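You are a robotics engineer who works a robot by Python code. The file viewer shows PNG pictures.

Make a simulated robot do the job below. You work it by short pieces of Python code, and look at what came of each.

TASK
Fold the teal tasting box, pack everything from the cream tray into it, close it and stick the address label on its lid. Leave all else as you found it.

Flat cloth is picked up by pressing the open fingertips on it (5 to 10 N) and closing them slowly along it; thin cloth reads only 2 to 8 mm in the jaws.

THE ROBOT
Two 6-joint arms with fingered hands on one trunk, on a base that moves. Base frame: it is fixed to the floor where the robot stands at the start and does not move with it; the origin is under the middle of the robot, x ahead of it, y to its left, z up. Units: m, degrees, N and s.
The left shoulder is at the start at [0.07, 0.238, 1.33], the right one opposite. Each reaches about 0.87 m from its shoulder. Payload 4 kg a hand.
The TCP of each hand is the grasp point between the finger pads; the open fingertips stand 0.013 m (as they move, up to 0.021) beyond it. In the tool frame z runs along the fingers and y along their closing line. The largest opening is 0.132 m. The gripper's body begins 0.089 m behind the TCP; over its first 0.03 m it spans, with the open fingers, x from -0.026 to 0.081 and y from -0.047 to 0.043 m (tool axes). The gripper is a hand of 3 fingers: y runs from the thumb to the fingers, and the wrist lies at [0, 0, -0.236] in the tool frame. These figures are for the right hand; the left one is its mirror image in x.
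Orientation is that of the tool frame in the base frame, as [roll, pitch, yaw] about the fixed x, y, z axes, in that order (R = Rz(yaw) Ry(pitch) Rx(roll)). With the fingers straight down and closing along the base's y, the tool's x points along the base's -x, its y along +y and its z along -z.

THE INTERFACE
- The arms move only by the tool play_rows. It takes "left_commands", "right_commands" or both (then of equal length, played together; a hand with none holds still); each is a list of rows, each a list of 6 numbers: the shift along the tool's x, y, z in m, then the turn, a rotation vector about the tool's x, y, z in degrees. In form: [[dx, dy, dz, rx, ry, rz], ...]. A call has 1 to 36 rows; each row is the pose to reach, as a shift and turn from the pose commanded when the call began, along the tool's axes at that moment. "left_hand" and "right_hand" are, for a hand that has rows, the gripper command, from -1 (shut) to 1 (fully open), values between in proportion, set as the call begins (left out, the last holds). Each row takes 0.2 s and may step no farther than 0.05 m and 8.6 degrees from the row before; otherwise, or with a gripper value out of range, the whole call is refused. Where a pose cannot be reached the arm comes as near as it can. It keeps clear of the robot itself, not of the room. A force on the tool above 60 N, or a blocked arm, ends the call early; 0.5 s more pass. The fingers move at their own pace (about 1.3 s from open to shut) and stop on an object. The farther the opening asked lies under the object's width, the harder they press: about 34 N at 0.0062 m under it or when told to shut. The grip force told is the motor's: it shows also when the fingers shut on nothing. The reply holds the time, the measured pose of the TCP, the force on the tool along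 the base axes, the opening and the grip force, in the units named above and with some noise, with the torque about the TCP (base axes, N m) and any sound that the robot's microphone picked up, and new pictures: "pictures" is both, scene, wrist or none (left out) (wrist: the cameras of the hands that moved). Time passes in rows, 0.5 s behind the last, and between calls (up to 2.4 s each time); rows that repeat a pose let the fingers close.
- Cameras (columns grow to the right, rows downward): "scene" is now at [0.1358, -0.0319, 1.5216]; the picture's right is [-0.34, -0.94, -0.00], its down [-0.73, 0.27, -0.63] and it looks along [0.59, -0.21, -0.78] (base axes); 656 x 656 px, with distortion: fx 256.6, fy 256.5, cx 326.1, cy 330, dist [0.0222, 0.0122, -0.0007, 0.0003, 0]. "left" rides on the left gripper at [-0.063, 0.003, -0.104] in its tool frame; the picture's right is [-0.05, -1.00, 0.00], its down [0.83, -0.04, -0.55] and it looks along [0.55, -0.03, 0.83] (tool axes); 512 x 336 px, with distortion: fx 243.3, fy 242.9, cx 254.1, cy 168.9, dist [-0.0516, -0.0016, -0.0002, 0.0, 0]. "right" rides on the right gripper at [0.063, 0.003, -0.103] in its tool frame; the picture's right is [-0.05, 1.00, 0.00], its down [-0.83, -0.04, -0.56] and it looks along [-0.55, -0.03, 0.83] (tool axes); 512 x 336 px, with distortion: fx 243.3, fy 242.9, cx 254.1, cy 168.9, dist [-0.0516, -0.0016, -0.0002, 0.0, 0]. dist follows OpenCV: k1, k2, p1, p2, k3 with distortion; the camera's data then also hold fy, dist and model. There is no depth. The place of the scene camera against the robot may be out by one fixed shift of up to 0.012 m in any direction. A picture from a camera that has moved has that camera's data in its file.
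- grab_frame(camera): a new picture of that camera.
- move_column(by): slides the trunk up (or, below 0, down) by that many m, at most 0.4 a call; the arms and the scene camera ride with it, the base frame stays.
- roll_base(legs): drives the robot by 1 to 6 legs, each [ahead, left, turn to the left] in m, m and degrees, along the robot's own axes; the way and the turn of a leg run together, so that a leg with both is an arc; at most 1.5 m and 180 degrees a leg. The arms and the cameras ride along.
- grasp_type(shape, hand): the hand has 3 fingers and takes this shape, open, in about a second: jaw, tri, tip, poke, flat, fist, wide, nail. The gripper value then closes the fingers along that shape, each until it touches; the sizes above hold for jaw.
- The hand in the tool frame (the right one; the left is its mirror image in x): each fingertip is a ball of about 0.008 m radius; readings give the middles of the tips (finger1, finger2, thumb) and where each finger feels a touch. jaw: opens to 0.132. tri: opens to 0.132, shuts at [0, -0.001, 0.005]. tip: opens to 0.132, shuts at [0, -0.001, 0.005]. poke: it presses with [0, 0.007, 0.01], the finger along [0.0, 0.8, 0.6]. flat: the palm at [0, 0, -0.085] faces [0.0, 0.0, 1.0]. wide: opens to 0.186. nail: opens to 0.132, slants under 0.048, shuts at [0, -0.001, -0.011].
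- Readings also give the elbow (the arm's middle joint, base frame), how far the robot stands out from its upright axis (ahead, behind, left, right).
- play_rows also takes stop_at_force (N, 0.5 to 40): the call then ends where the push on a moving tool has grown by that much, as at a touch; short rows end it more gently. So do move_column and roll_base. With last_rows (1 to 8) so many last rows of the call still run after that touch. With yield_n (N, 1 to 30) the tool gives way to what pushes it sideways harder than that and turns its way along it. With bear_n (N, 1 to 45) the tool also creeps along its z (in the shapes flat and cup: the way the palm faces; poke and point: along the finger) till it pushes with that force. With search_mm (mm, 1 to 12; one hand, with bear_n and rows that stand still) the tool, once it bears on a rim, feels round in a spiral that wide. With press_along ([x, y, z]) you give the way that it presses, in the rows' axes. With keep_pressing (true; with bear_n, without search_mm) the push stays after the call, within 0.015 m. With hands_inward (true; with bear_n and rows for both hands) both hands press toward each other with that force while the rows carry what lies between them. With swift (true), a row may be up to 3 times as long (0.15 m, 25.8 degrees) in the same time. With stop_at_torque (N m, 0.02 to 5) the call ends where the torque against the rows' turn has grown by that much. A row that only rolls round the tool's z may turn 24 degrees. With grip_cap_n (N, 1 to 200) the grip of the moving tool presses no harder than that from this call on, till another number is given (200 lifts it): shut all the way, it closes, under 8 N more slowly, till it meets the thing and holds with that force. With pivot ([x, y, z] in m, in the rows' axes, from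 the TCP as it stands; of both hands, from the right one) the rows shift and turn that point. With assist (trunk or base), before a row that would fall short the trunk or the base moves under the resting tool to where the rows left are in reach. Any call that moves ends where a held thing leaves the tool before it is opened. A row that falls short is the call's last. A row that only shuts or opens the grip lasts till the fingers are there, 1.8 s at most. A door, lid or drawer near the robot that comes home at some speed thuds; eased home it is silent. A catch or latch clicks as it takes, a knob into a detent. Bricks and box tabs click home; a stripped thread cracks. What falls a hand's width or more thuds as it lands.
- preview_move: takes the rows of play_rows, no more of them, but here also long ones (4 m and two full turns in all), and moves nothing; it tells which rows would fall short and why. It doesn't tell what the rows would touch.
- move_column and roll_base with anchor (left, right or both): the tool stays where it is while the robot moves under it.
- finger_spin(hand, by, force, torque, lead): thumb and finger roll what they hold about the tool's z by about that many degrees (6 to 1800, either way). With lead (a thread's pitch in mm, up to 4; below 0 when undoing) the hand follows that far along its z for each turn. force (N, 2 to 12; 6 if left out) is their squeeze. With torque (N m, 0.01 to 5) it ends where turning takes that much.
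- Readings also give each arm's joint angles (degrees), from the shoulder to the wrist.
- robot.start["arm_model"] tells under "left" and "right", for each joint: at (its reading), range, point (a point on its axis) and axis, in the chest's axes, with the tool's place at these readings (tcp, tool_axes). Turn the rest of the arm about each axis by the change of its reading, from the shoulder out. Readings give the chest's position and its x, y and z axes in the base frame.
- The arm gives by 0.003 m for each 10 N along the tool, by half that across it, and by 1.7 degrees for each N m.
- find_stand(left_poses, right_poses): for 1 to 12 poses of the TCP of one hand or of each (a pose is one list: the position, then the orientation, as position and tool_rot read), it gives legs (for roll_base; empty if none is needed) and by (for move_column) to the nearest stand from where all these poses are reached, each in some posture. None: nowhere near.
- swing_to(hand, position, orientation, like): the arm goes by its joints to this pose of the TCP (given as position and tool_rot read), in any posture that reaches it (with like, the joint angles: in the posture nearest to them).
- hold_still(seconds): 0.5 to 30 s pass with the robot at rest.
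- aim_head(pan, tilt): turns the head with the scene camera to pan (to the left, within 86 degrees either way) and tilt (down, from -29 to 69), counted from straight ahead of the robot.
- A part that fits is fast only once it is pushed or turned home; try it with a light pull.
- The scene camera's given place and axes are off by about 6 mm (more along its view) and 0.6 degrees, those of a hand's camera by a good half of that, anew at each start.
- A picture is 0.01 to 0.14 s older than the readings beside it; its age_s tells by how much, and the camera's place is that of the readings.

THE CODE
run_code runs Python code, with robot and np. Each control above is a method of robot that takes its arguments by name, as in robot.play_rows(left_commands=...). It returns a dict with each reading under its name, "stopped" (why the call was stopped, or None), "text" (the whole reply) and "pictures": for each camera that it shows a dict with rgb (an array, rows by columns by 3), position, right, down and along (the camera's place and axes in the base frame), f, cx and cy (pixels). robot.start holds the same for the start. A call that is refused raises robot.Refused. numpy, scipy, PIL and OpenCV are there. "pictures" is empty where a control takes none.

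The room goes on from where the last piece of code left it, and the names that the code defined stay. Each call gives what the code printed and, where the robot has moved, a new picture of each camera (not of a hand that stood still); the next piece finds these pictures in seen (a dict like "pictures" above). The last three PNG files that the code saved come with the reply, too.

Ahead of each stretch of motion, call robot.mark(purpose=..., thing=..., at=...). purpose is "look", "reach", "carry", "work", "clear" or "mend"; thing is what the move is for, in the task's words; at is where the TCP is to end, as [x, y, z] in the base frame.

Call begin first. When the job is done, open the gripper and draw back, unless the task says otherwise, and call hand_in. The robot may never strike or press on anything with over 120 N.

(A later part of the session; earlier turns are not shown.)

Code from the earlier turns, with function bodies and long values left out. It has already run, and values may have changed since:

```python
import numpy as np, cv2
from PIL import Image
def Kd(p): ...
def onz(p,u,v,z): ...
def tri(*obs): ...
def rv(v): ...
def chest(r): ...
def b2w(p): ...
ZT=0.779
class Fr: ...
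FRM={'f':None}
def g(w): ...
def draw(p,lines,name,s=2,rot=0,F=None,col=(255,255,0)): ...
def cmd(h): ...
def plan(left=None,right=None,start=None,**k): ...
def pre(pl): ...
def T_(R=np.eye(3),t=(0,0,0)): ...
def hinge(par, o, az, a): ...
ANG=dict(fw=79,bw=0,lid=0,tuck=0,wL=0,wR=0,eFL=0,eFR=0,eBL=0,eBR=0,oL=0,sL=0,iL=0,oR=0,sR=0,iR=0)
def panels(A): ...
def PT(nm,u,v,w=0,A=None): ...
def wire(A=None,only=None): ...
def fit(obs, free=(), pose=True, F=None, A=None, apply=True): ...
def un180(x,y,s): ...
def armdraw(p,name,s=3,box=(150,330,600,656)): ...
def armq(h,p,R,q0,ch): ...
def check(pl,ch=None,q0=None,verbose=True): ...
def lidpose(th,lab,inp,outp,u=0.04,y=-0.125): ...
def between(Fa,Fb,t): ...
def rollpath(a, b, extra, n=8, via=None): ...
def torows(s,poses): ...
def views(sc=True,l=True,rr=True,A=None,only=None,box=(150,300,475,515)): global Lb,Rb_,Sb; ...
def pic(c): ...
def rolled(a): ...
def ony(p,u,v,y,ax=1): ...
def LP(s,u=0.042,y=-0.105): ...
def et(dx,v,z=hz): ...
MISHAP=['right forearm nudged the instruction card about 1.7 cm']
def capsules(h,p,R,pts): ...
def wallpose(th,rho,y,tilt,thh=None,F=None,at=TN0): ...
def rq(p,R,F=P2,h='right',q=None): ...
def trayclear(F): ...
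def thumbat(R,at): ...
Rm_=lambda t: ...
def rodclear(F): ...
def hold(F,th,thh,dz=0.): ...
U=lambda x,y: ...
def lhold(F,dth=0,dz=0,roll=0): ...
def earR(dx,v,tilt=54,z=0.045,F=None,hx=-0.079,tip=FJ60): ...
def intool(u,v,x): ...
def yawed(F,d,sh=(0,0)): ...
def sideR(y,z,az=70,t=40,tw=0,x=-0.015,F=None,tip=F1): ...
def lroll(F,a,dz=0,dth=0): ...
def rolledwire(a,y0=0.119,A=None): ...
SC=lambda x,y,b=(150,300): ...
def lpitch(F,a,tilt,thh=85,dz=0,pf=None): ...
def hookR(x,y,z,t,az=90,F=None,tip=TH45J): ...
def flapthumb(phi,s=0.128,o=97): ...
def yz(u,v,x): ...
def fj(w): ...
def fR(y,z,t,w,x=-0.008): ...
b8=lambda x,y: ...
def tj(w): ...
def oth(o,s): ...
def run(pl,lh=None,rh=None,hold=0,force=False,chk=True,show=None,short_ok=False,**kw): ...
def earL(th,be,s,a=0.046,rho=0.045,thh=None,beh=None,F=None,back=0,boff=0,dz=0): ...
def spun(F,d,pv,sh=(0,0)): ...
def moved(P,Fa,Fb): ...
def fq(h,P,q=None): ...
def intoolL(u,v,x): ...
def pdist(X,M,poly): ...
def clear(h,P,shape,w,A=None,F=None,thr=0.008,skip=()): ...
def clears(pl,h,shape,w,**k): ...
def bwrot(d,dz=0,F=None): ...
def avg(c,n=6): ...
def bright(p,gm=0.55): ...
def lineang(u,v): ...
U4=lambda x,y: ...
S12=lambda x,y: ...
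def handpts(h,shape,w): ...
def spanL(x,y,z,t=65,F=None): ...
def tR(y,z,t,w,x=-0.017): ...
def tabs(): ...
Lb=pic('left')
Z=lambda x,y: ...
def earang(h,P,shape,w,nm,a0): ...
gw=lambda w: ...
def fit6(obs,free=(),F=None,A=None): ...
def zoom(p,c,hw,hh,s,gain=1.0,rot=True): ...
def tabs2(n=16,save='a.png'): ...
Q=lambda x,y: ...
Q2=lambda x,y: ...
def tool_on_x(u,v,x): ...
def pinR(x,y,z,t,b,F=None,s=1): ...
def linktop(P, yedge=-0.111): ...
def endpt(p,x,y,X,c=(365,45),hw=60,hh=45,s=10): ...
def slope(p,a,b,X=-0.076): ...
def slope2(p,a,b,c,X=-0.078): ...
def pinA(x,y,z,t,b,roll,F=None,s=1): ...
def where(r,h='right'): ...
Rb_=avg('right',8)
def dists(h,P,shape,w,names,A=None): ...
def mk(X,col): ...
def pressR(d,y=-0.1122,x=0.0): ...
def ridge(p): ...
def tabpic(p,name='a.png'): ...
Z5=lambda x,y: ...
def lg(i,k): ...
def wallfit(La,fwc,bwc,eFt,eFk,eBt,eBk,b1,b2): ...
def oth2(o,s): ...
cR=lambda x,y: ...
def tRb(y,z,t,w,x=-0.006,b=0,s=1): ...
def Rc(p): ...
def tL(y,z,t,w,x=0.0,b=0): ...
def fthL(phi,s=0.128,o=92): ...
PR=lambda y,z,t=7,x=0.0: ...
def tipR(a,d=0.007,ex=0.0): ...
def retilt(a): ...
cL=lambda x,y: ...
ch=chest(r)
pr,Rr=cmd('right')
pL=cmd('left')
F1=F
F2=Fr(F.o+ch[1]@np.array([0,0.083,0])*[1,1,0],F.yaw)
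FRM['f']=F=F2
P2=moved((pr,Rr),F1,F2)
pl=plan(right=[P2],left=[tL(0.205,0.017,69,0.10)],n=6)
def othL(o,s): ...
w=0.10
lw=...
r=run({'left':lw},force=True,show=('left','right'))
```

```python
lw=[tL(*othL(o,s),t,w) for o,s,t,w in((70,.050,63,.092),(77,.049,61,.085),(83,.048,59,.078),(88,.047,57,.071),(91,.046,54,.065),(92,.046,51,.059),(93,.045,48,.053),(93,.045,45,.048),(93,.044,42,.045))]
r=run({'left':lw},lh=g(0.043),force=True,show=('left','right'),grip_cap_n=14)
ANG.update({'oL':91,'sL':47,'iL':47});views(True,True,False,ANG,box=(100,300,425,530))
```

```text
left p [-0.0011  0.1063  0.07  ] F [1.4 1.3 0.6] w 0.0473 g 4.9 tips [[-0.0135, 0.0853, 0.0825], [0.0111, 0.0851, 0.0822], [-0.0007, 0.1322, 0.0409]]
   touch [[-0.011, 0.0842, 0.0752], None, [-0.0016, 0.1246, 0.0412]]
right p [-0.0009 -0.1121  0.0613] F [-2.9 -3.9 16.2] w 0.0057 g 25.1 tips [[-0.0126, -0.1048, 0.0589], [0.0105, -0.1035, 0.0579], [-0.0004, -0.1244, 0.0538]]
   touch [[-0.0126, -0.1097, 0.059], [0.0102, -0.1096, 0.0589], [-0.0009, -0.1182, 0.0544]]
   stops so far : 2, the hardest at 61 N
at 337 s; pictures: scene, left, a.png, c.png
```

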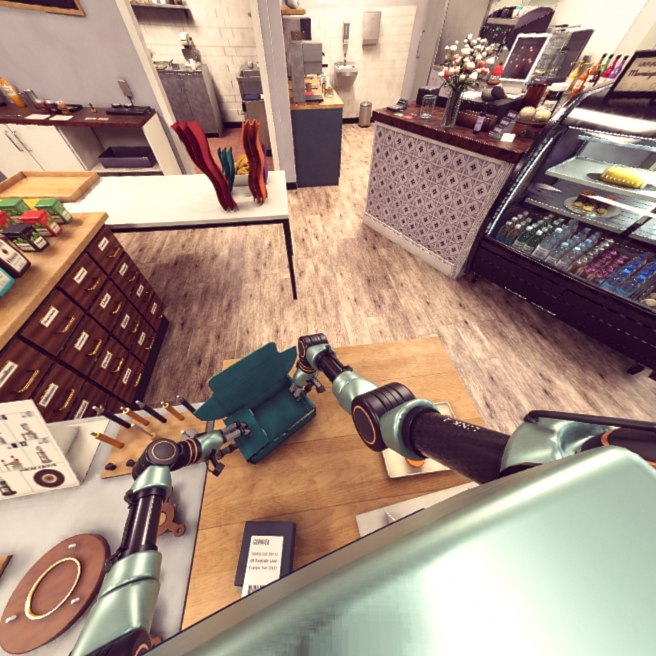

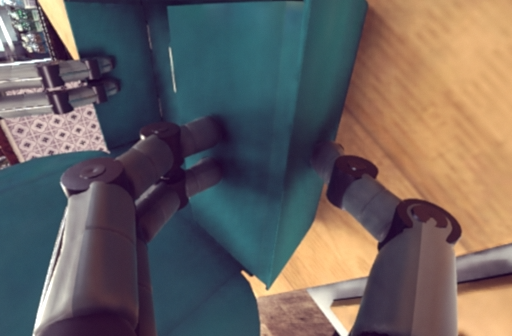

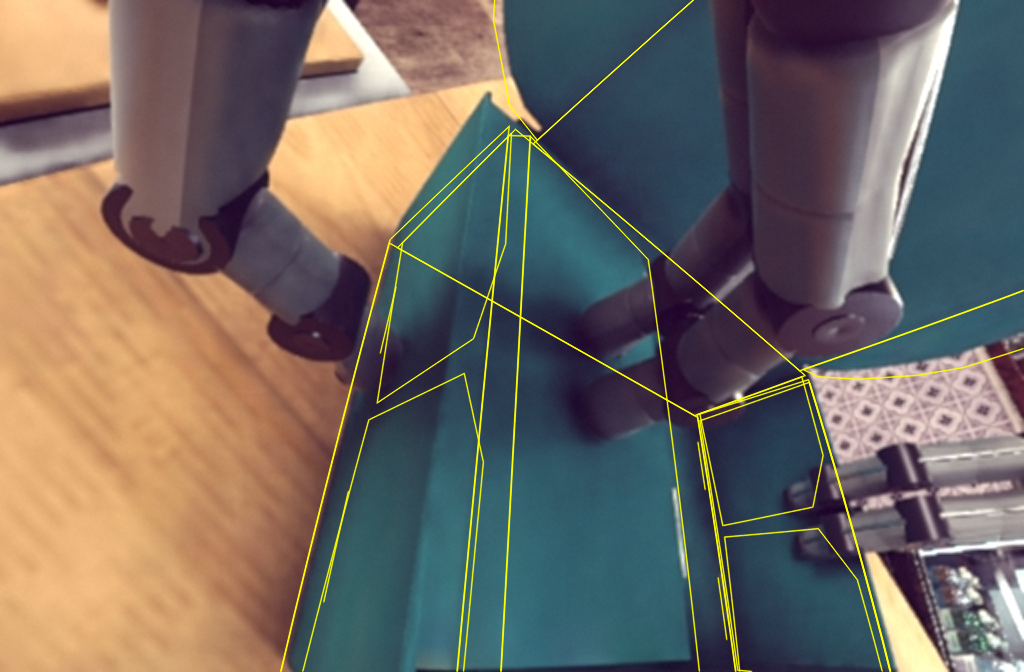

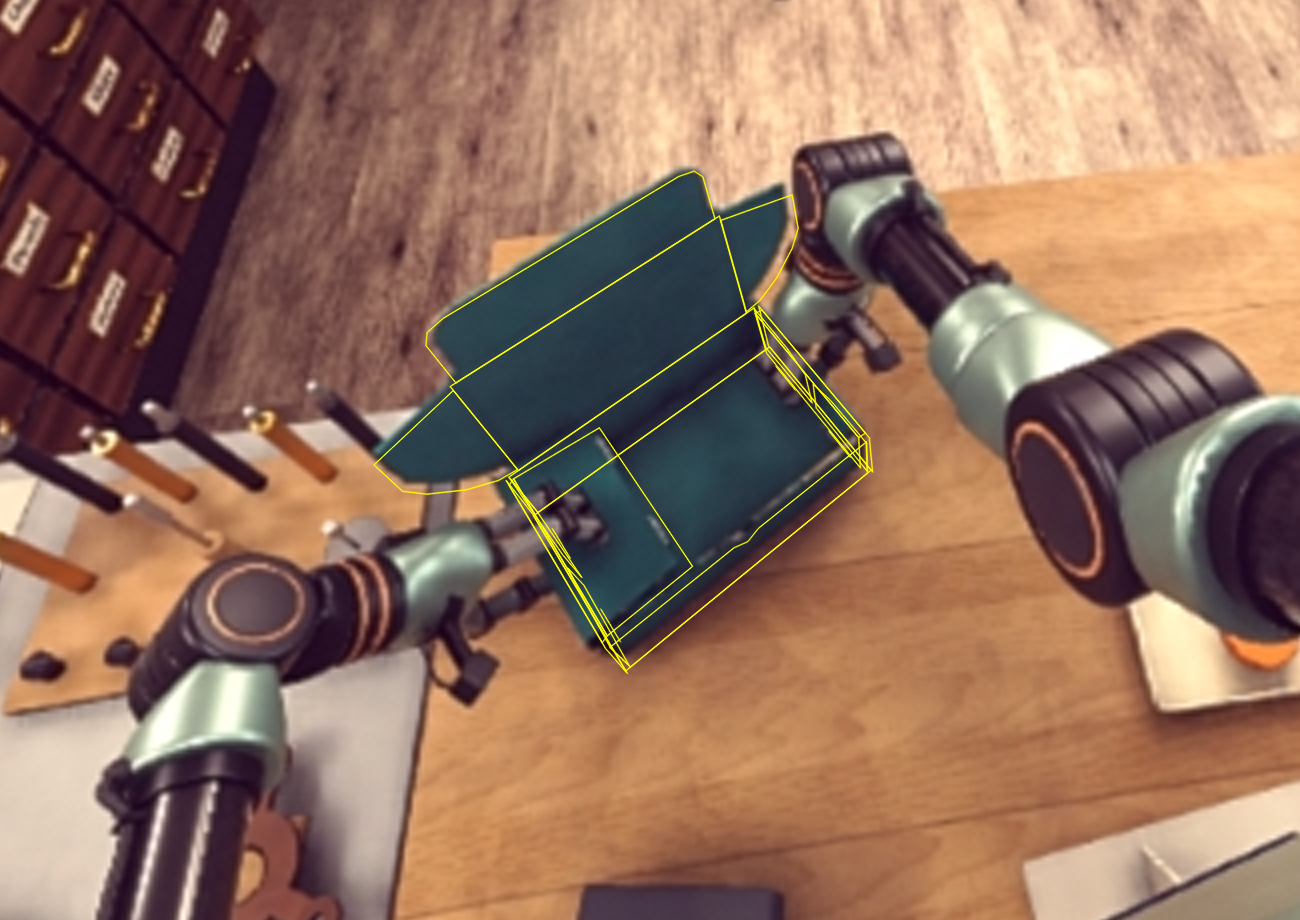

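```python
r=run({'left':[tL(0.121,0.049,42,0.043),tL(0.116,0.049,41,0.043)]},force=True,show=('left','right'))
views(False,True,True,ANG)
Ra=avg('right',6);zoom(Ra,(470,120),42,110,5,2.2,rot=True).save('c.png')
```

```text
left p [0.0006 0.0984 0.0714] F [-0.2  6.9  0.7] w 0.0424 g 4.8 tips [[-0.0112, 0.0801, 0.0792], [0.0127, 0.0809, 0.0812], [0.0005, 0.1246, 0.0432]]
   touch [[-0.011, 0.0821, 0.0742], None, [0.0004, 0.1188, 0.0436]]
right p [-0.001  -0.112   0.0613] F [-1.2 -4.5 14.1] w 0.0057 g 24.9 tips [[-0.0127, -0.1046, 0.0589], [0.0105, -0.1034, 0.0578], [-0.0005, -0.1243, 0.0539]]
   touch [[-0.0129, -0.109, 0.0589], [0.0107, -0.1091, 0.0596], [-0.0014, -0.1188, 0.0545]]
   stops so far : 2, the hardest at 61 N
at 338 s; pictures: scene, left, a.png, b.png, c.png
```

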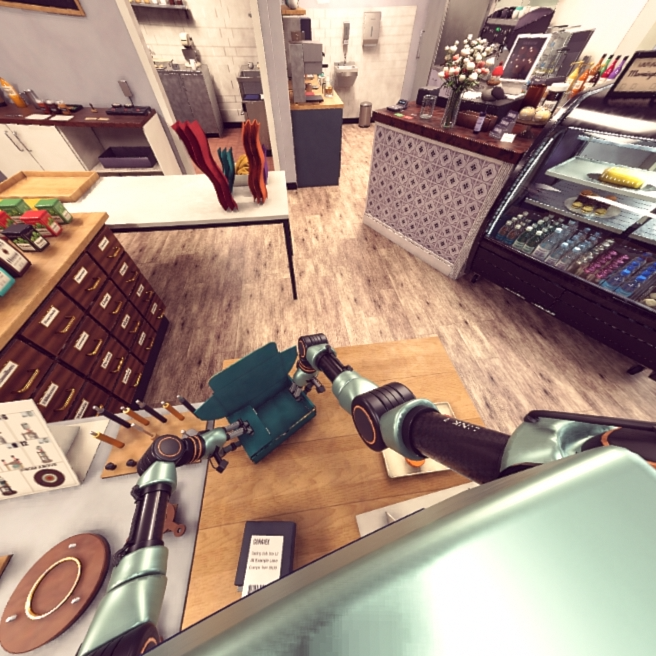

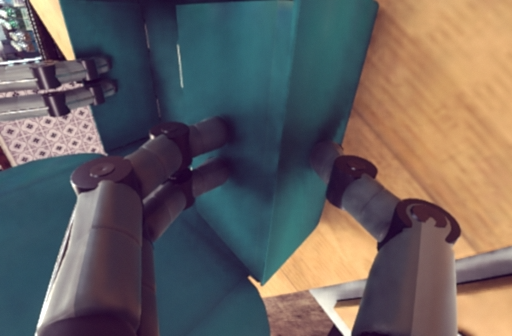

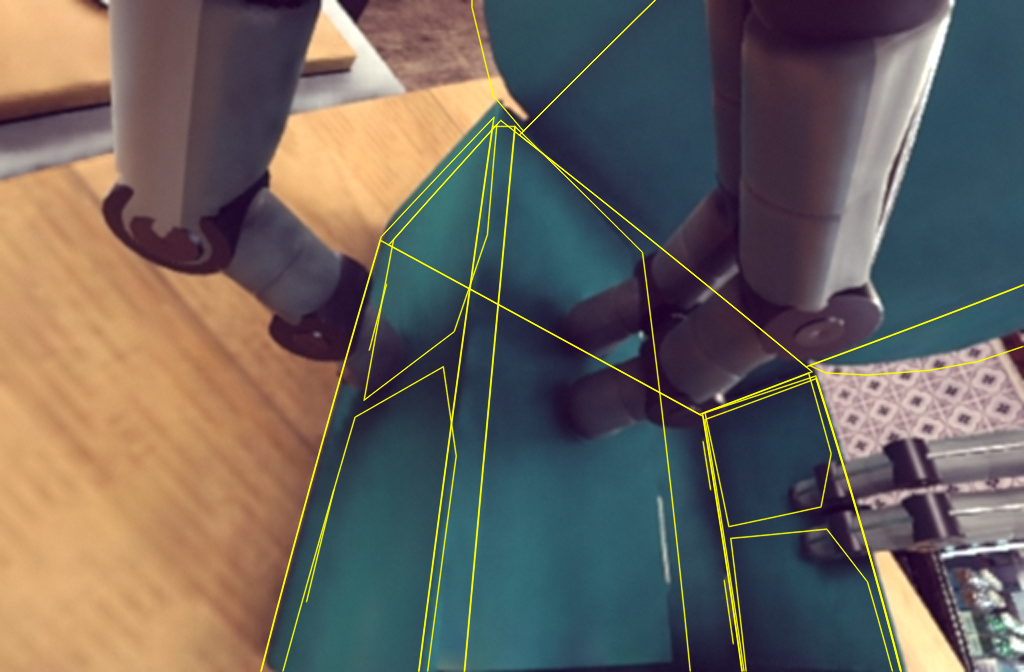

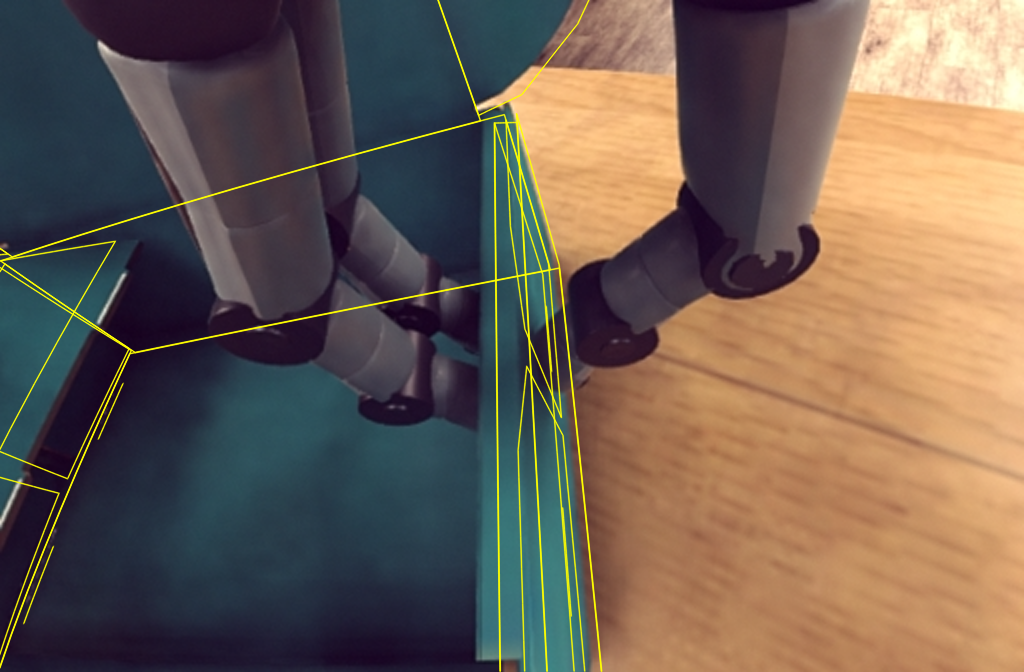

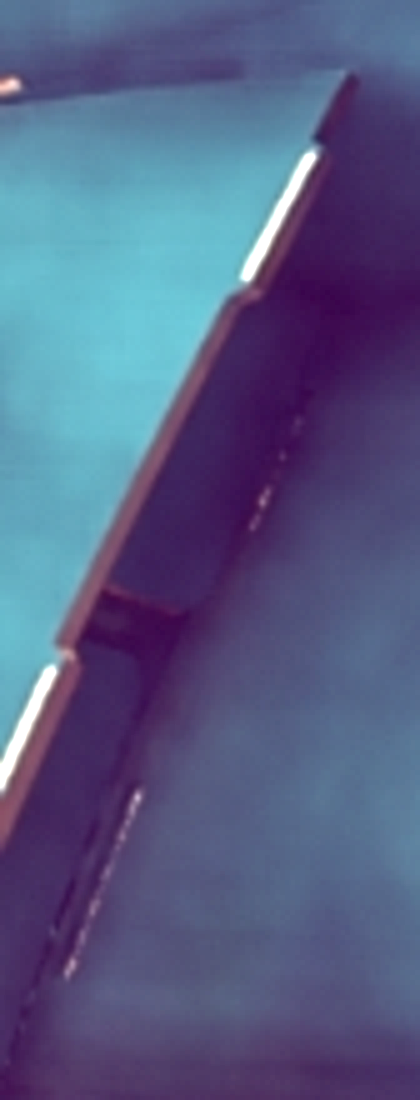

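```python
lw=[tL(y,z,t,w) for y,z,t,w in((0.117,0.048,35,.040),(0.118,0.046,29,.037),(0.119,0.044,23,.034),(0.120,0.042,17,.031),(0.121,0.040,12,.028),(0.122,0.038,8,.025),(0.1225,0.037,7,.023))]
pl={'left':lw};check(pl)
r=run(pl,lh=g(0.021),force=True,show=('left','right'))
ANG.update({'oL':91,'sL':65,'iL':85});views(False,True,True,ANG)
Ra=avg('right',6);zoom(Ra,(470,120),42,110,5,2.2,rot=True).save('c.png')
```

```text
left 7 rows ikerr 0.000 card 0.263 rods 0.139 q [  8. -10.   0.  70.  -4. -75. -68.] j2margin -1 j4min 70 |j5|max 37 |j6| 68-75 |j7|max 81
left p [0.0013 0.1013 0.0455] F [ 0.5 -0.6  2. ] w 0.0295 g 6.7 tips [[-0.0111, 0.0862, 0.0432], [0.0138, 0.0864, 0.0439], [0.001, 0.1283, 0.039]]
   touch [[-0.0112, 0.0915, 0.0395], [0.0141, 0.0915, 0.0399], [0.0014, 0.1201, 0.0392]]
right p [-0.0009 -0.1119  0.0611] F [-1.2 -2.  14.9] w 0.0064 g 25.3 tips [[-0.0127, -0.1045, 0.0587], [0.0105, -0.1046, 0.0588], [-0.0004, -0.1242, 0.0536]]
   touch [[-0.0134, -0.1094, 0.059], [0.0106, -0.1097, 0.0588], [-0.0011, -0.1191, 0.0543]]
   stops so far : 2, the hardest at 61 N
at 341 s; pictures: scene, left, a.png, b.png, c.png
```

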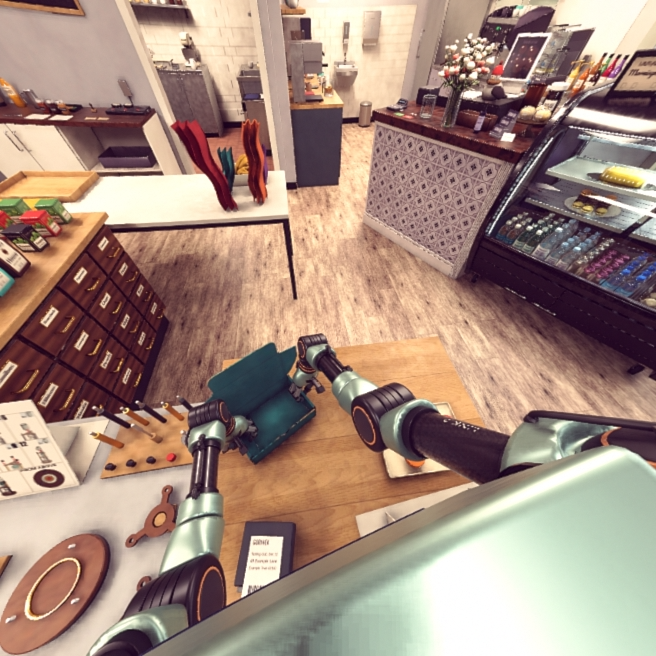

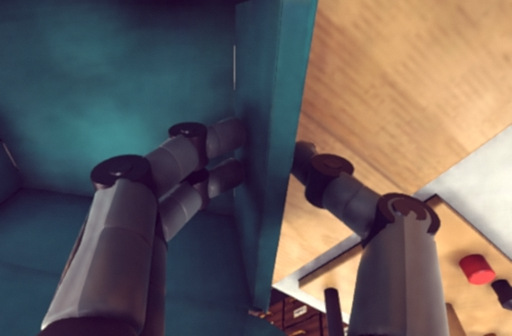

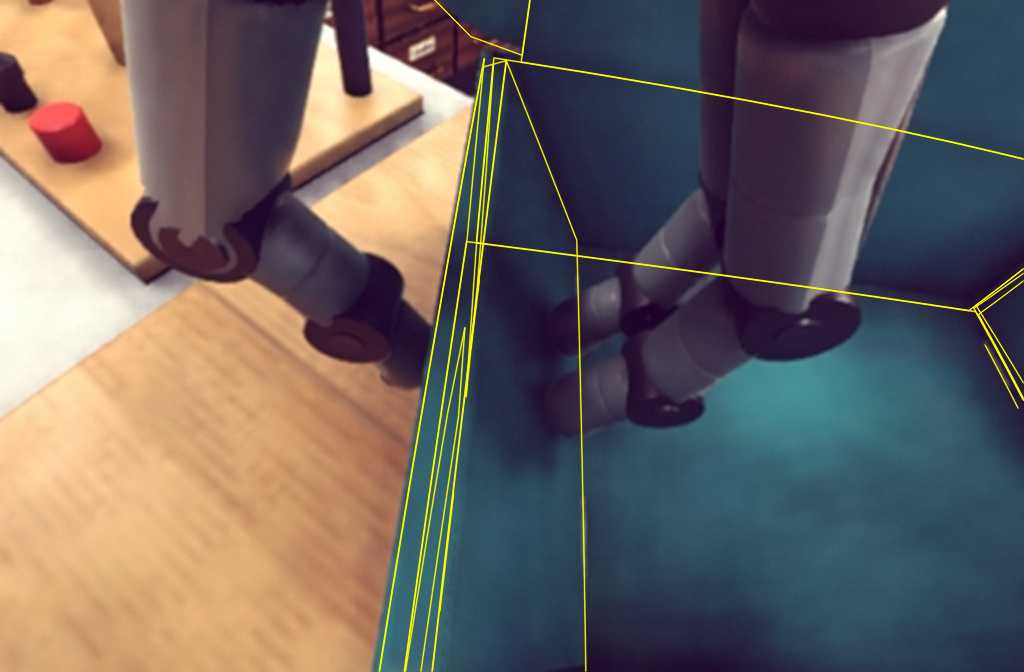

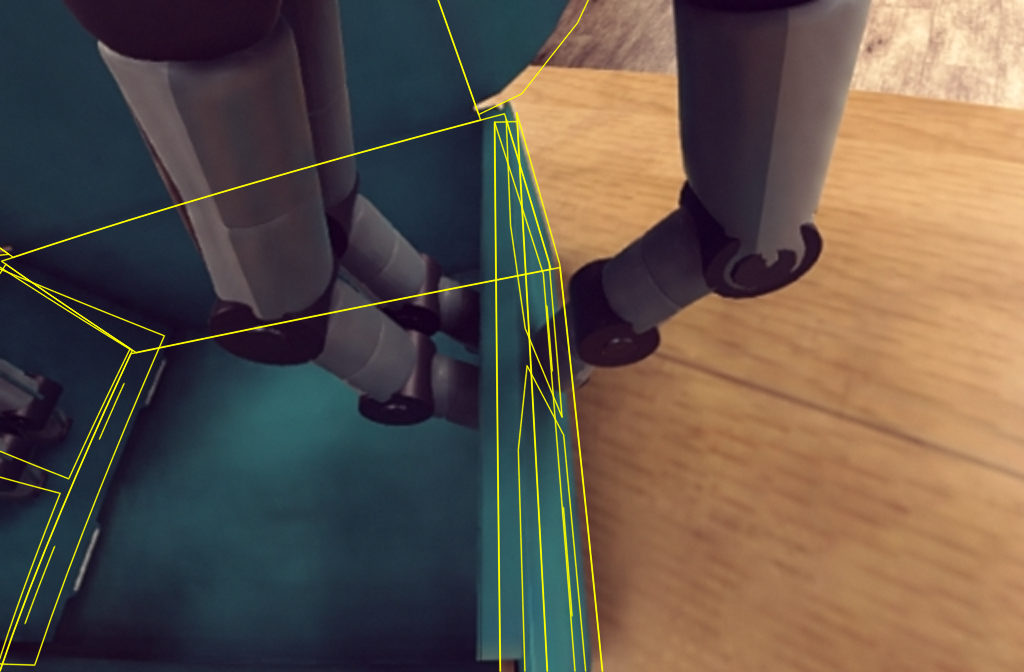

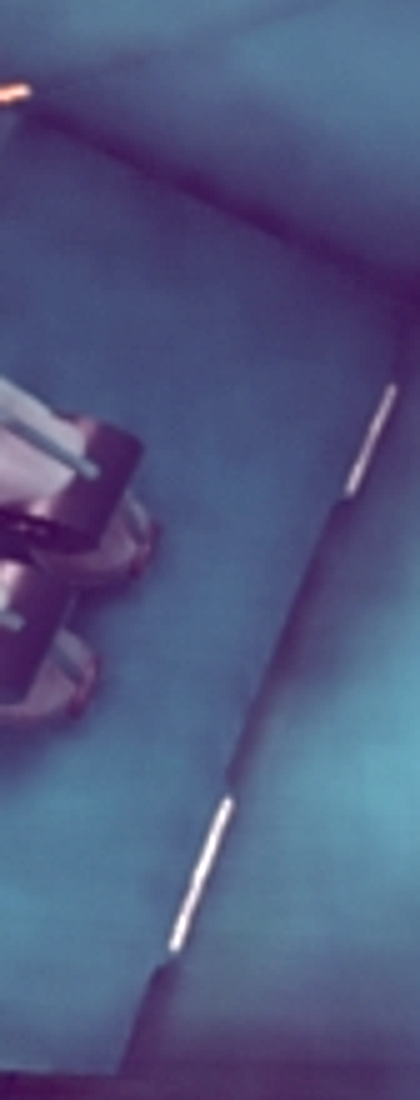

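```python
Rq=cmd('left')[1]
lw=[(F.p([0.0005,y,0.045]),Rq) for y in (0.103,0.106,0.1085,0.1105,0.1115)]
r=run({'left':lw},lh=-1,force=True,show=('left','right'),hold=4,grip_cap_n=34)
Ra=avg('right',6);zoom(Ra,(470,120),42,110,5,2.2,rot=True).save('c.png')
```

```text
left p [0.0006 0.1067 0.0449] Fmean [ 0.32 -6.75  0.12] w 0.0187 g 30.2 tips [[-0.0114, 0.0952, 0.0419], [0.013, 0.0949, 0.0416], [0.0003, 0.1265, 0.0384]]
   touch [[-0.0122, 0.1001, 0.0395], [0.0126, 0.1007, 0.0413], [0.0, 0.1211, 0.0402]]
right p [-0.0006 -0.1108  0.0611] Fmean [-0.6   0.78 14.59] w 0.0069 g 25.1 tips [[-0.0123, -0.1034, 0.0588], [0.0112, -0.1027, 0.0594], [-0.0001, -0.123, 0.0536]]
   touch [[-0.0122, -0.1084, 0.0582], [0.0106, -0.1078, 0.0592], [-0.0014, -0.1179, 0.0537]]
   stops so far : 2, the hardest at 61 N
at 343 s; pictures: scene, left, c.png
```

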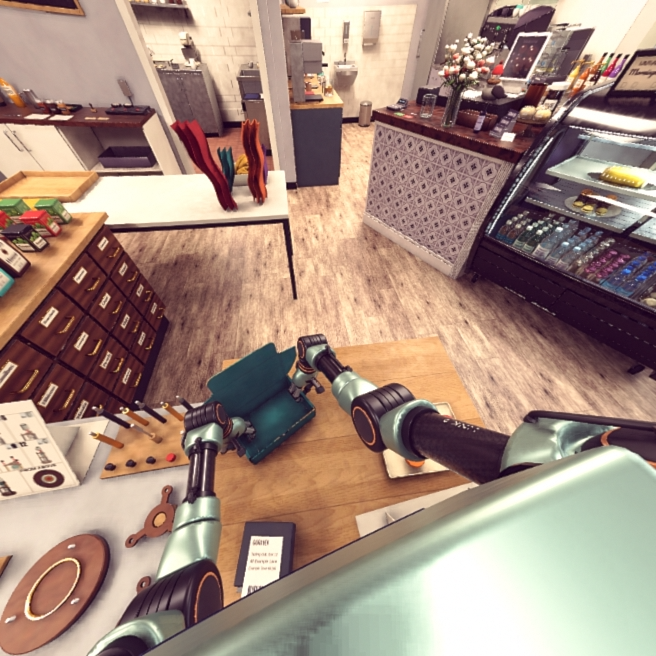

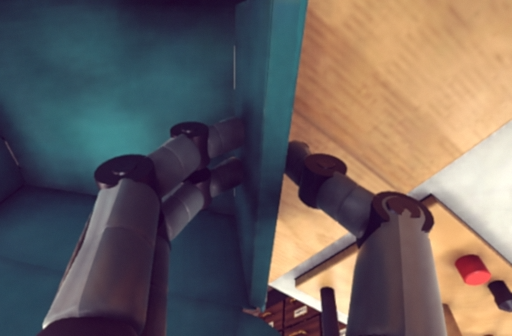

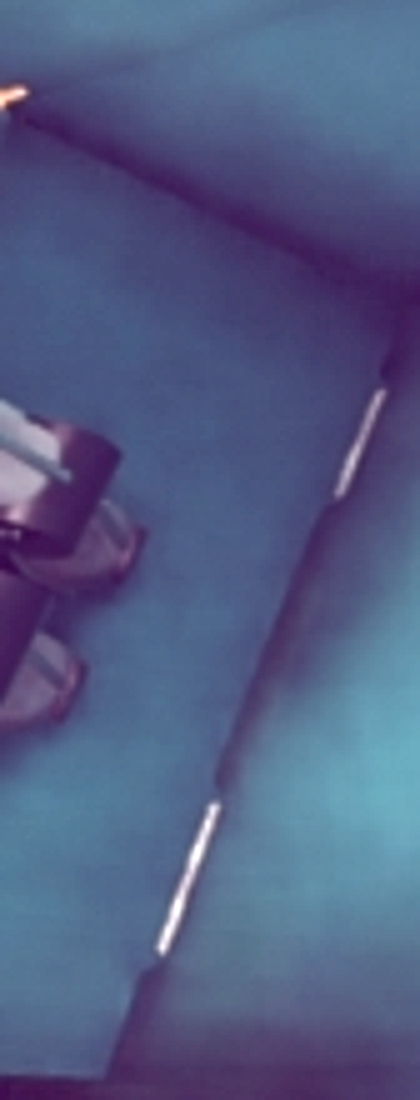

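```python
ANG.update({'oL':90,'sL':80,'iL':85});views(False,True,True,ANG)
La=avg('left',8);Sa=avg('scene',6)
a=zoom(La,(260,290),45,45,6,2.4,rot=True);b=zoom(La,(260,55),45,45,6,2.4,rot=True);c=zoom(Sa,(250,440),27,27,10,2.0,rot=False)
Image.fromarray(np.hstack([np.array(a),np.array(b),np.array(c)])).save('c.png')
```

```text
at 343 s; pictures: a.png, b.png, c.png
```

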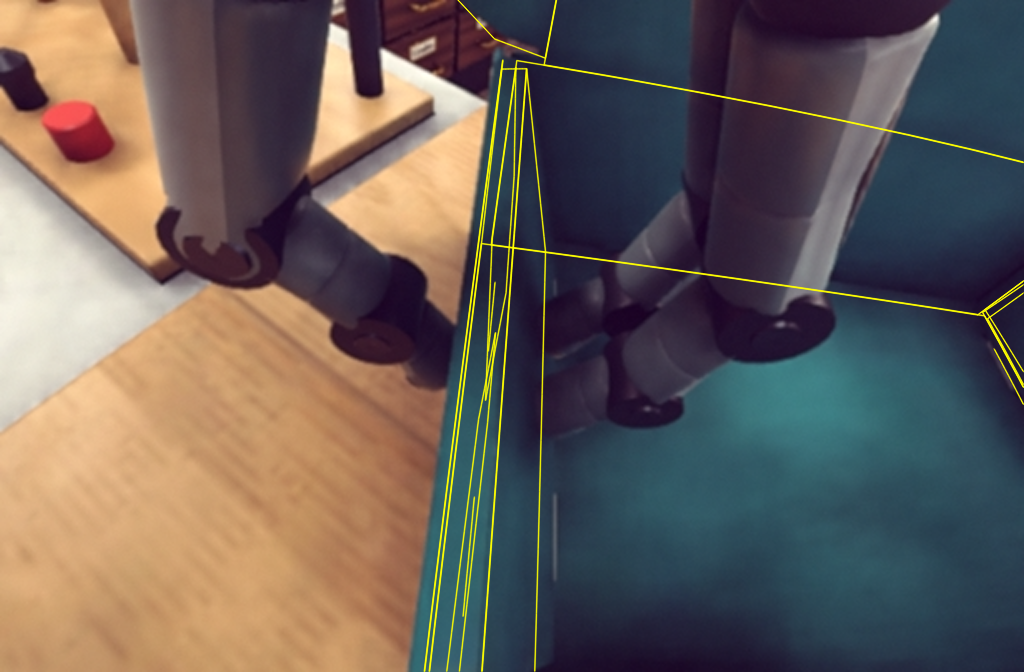

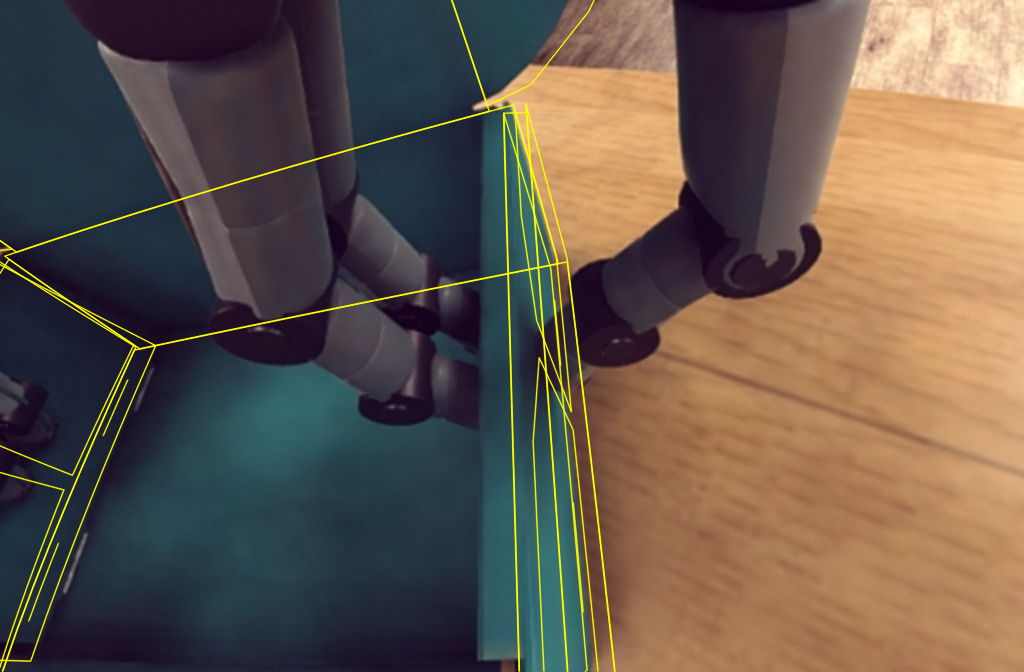

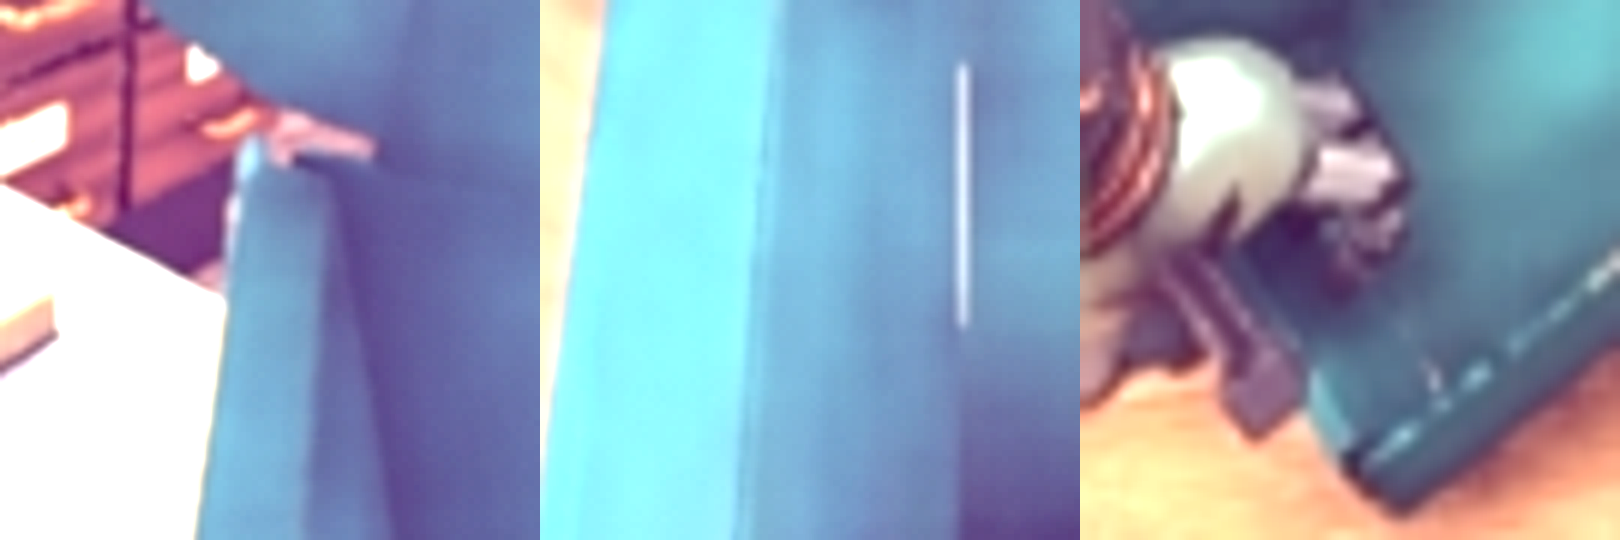

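```python
pc,Rq=cmd('left');pv=F.p([0.0005,0.126,0.040])
def rockL(a,dy=0,dz=0): Q=F.R@rv([-a,0,0])@F.R.T;return pv+Q@(pc-pv)+F.R@np.array([0,dy,dz]),Q@Rq
print(F.inv(rockL(9)[0]),(F.R.T@rockL(9)[1])[:,2])
r=run({'left':[rockL(3),rockL(6),rockL(9),rockL(11,0.001)]},force=True,show=('left','right'),hold=3)
Ra=avg('right',6);zoom(Ra,(470,120),42,110,5,2.2,rot=True).save('c.png')
```

```text
[0.0005 0.1125 0.0472] [ 0.     -0.2756 -0.9613]
left p [-0.0005  0.1116  0.0469] Fmean [ 0.13 -6.29  0.35] w 0.0191 g 33.8 tips [[-0.0114, 0.0989, 0.0444], [0.012, 0.0995, 0.0456], [-0.0004, 0.1289, 0.0382]]
   touch [[-0.0118, 0.1028, 0.0434], [0.0119, 0.1035, 0.0445], [0.0004, 0.1244, 0.0396]]
right p [-0.0006 -0.1102  0.061 ] Fmean [-0.93  0.7  14.49] w 0.0068 g 25.3 tips [[-0.0123, -0.1028, 0.0587], [0.0112, -0.1022, 0.0593], [-0.0, -0.1225, 0.0535]]
   touch [[-0.0123, -0.1076, 0.0588], [0.0108, -0.1067, 0.0588], [-0.001, -0.1173, 0.0542]]
   stops so far : 2, the hardest at 61 N
at 345 s; pictures: scene, left, c.png
```

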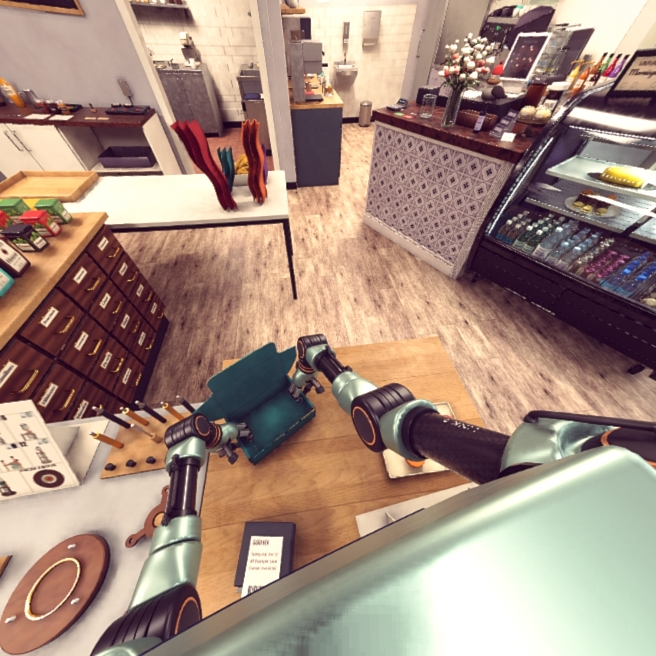

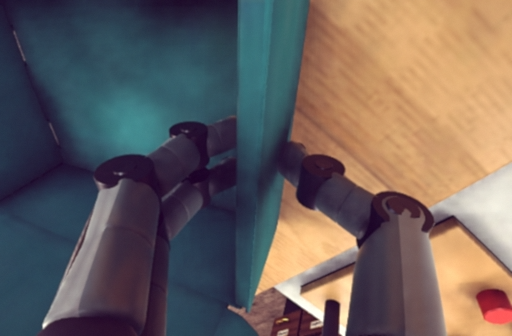

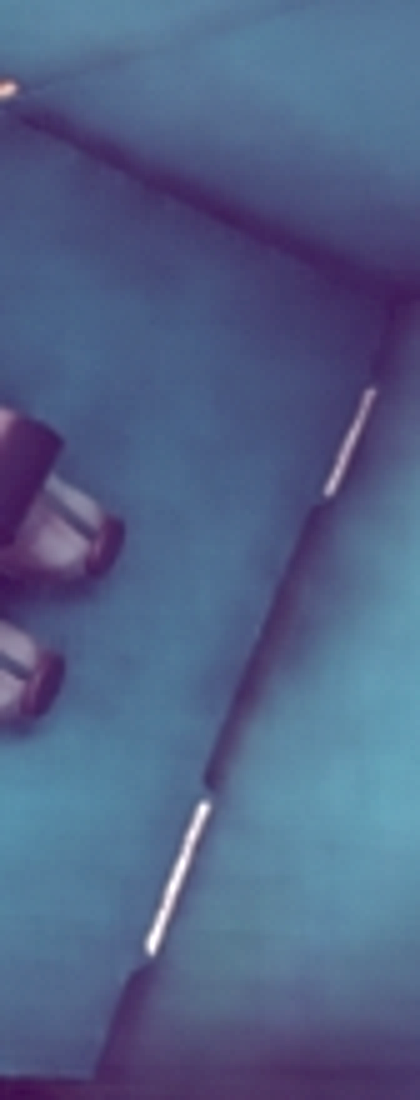

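```python
for cl,cr,nm in((U,U,'raw'),(cL,cR,'corr')):
    for a,b in(((555,493),(85,534)),((555,581),(66,594))):
        X,e=tri((Lb,*cl(*a)),(Rb_,*cr(*b)));print(nm,F.inv(X),e)
    print(' corner back-left floor?',F.inv(onz(Rb_,*cr(150,348),ZT+0.0042)))
Ra=avg('right',10);La=avg('left',8)
zoom(Ra,(462,150),50,90,7,2.6,rot=True).save('c.png')
draw(La,wire(ANG),'a.png',2,180)
Sa=avg('scene',8);zoom(Sa,(250,430),45,45,11,1.8,rot=False).save('b.png')
```

```text
raw [-0.0232  0.0892  0.0094] [0.0, 0.0]
raw [-0.0462  0.0888  0.0084] [0.0001, 0.0001]
 corner back-left floor? [0.0741 0.1055 0.0042]
corr [-0.0225  0.0903  0.0031] [0.0007, 0.0007]
corr [-0.0462  0.0897  0.0024] [0.0009, 0.0009]
 corner back-left floor? [0.0722 0.0956 0.0042]
at 345 s; pictures: c.png, a.png, b.png
```

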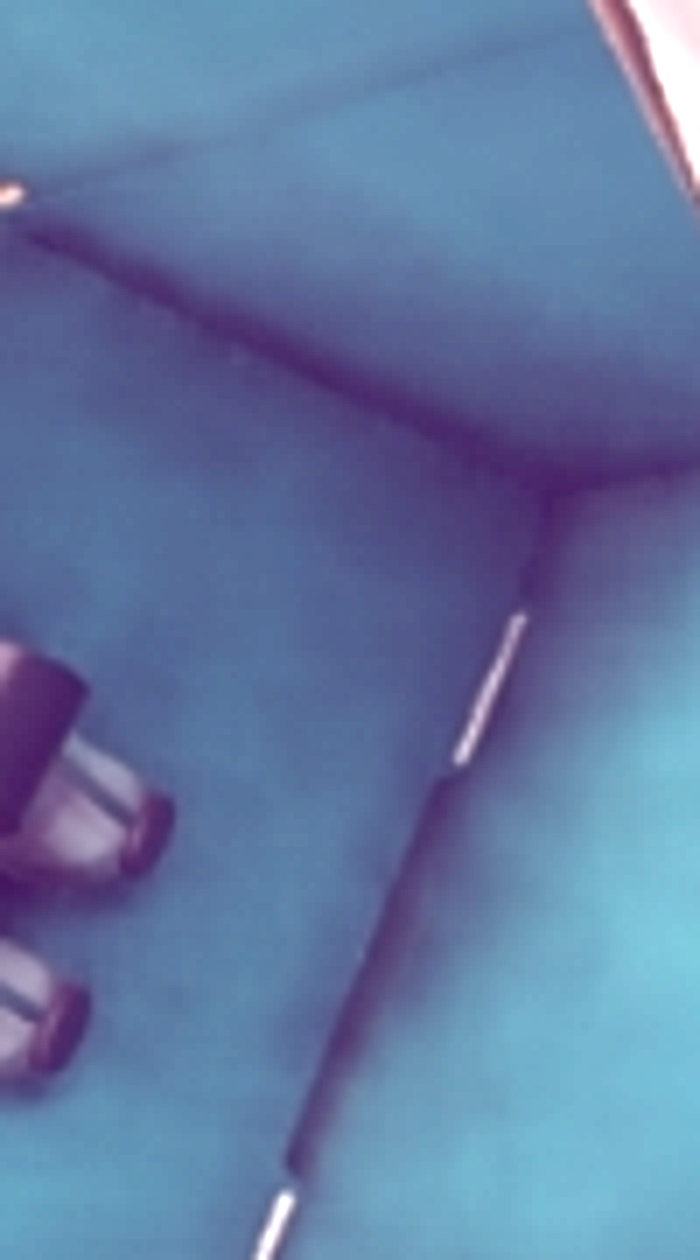

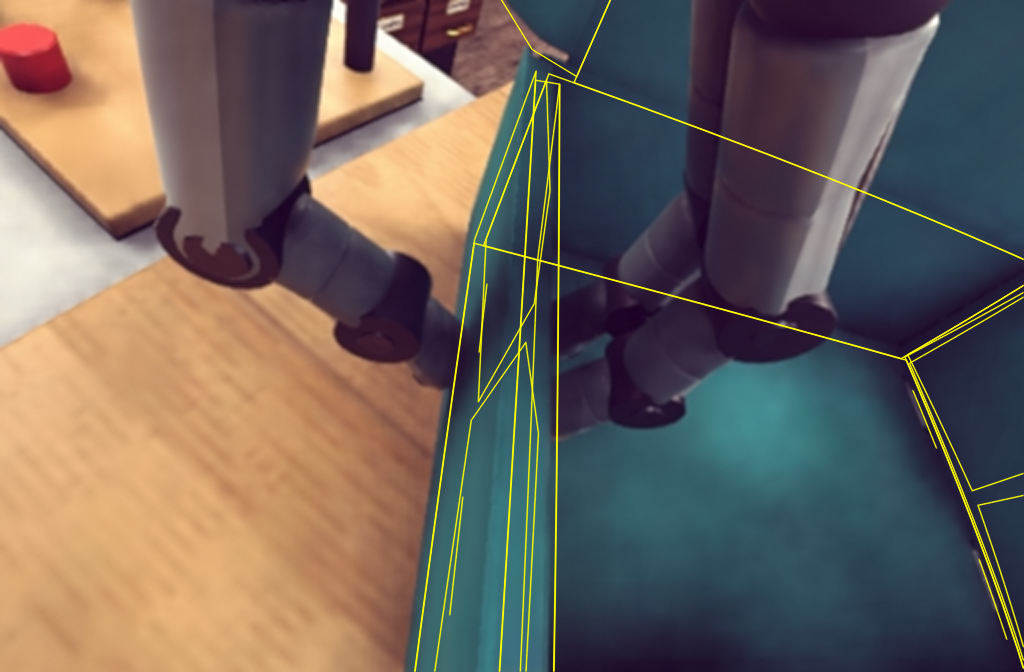

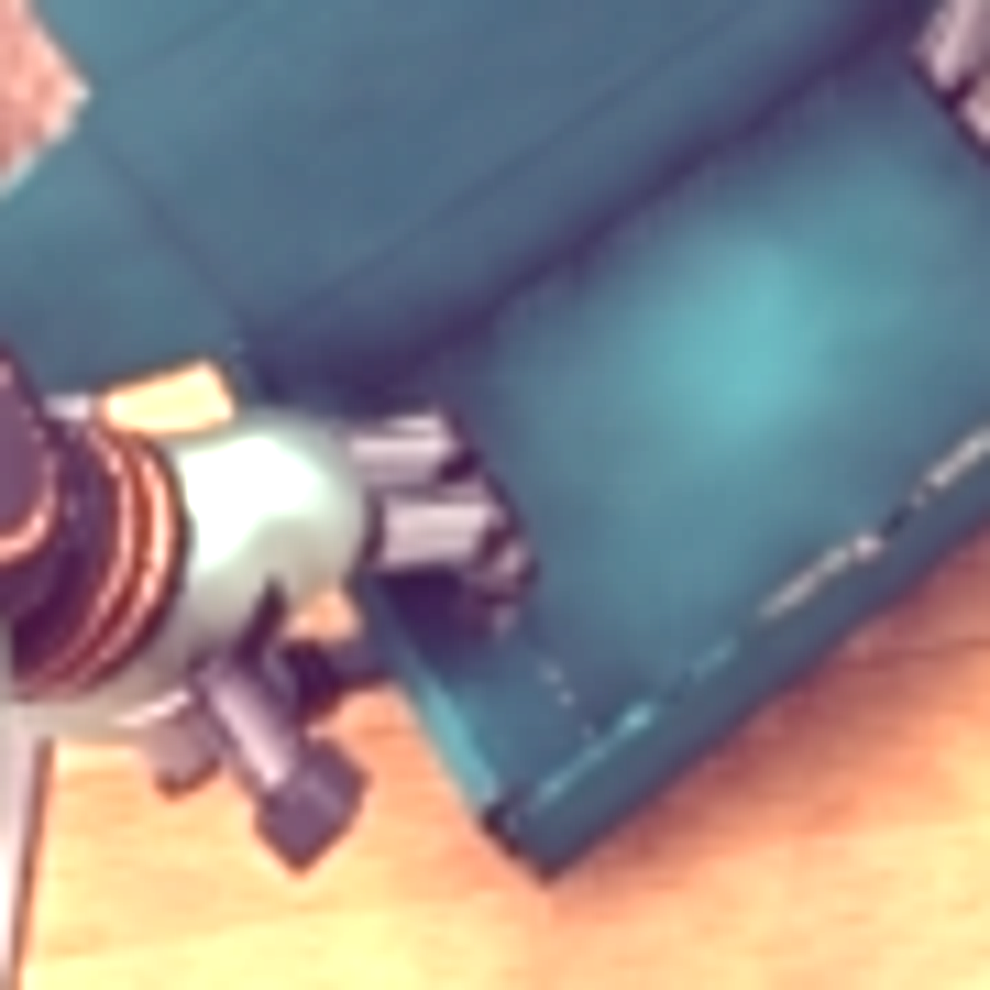

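```python
w=0.034
lw=[tL(0.129,0.039,16,0.026),tL(0.131,0.037,13,w),tL(0.131,0.030,10,w),tL(0.1305,0.022,8,w),tL(0.130,0.0155,7,w)]
pl={'left':lw};check(pl);print(pre(pl))
r=run(pl,lh=g(w),force=True,show=('left','right'))
Ra=avg('right',8);zoom(Ra,(462,150),50,90,5,2.6,rot=True).save('c.png')
```

```text
left 5 rows ikerr 0.000 card 0.268 rods 0.143 q [  9.  -9.   0.  65.  -3. -71. -68.] j2margin 0 j4min 65 |j5|max 10 |j6| 71-74 |j7|max 72
[]
left p [-0.0011  0.1041  0.022 ] F [-0.3  0.4  0. ] w 0.0353 g 0.1 tips [[-0.013, 0.0783, 0.0198], [0.011, 0.0788, 0.0208], [-0.0011, 0.1311, 0.0149]]
right p [-0.0005 -0.1105  0.061 ] F [-0.4 -0.8 15. ] w 0.0068 g 24.8 tips [[-0.0123, -0.1031, 0.0586], [0.0116, -0.1036, 0.0588], [-0.0, -0.1227, 0.0535]]
   touch [[-0.0122, -0.1081, 0.0581], [0.0107, -0.1082, 0.0591], [-0.0007, -0.1175, 0.0535]]
   stops so far : 2, the hardest at 61 N
at 346 s; pictures: scene, left, c.png
```

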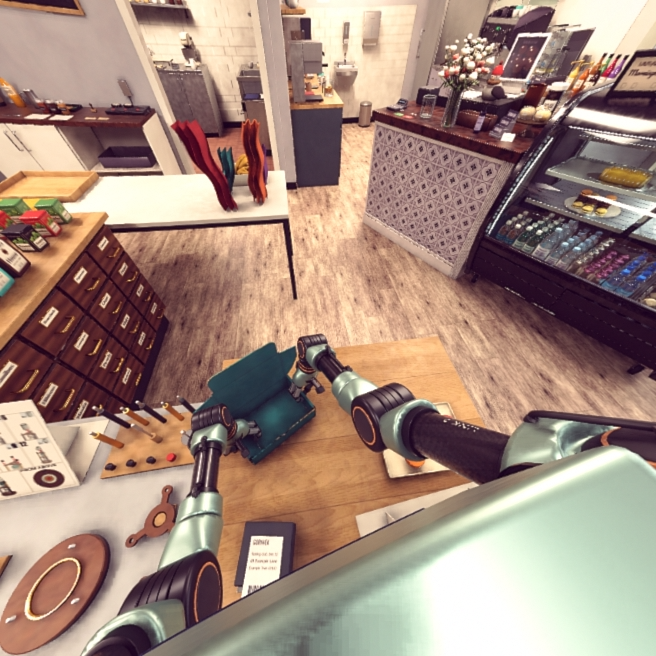

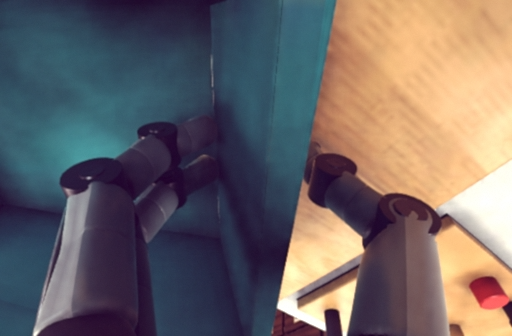

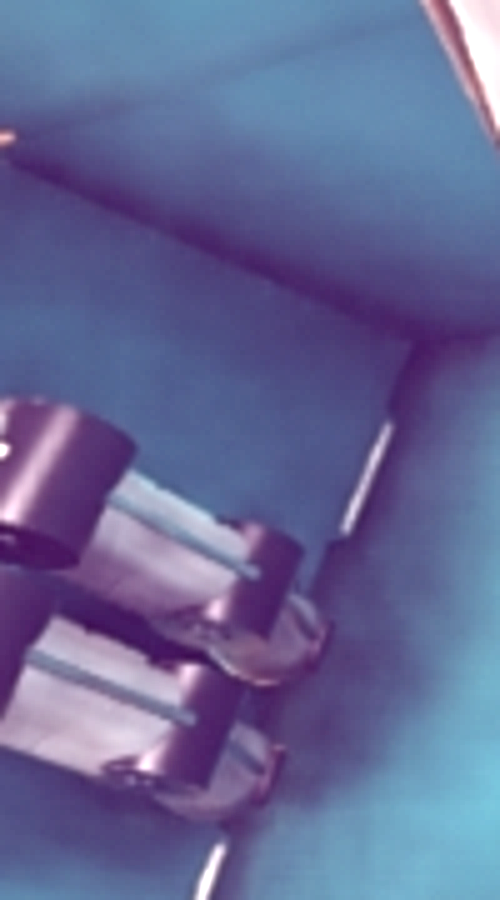

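```python
Rq=cmd('left')[1]
lw=[(F.p([0.0,y,0.0215]),Rq) for y in (0.106,0.108,0.110,0.1115,0.113,0.114)]
r=run({'left':lw},lh=-1,force=True,show=('left','right'),hold=5,grip_cap_n=40)
Ra=avg('right',8);zoom(Ra,(462,130),50,110,5,2.6,rot=True).save('c.png')
```

```text
left p [-0.0008  0.1151  0.0208] Fmean [ 0.46  3.67 -0.4 ] w 0.0159 g 33.8 tips [[-0.0129, 0.1066, 0.0197], [0.0107, 0.1058, 0.02], [-0.0005, 0.1267, 0.0181]]
   touch [[-0.0122, 0.1093, 0.0185], [0.0111, 0.1093, 0.0174], [-0.0007, 0.1195, 0.0177]]
right p [ 0.0002 -0.1127  0.06  ] Fmean [-0.53 -3.21 13.98] w 0.0061 g 24.6 tips [[-0.0122, -0.1064, 0.0584], [0.0124, -0.1059, 0.0578], [0.0009, -0.1266, 0.0525]]
   touch [[-0.0127, -0.1101, 0.0576], [0.0109, -0.1105, 0.0574], [0.0003, -0.1194, 0.0529]]
   heard : click, click
   stops so far : 2, the hardest at 61 N
at 349 s; pictures: scene, left, c.png
```

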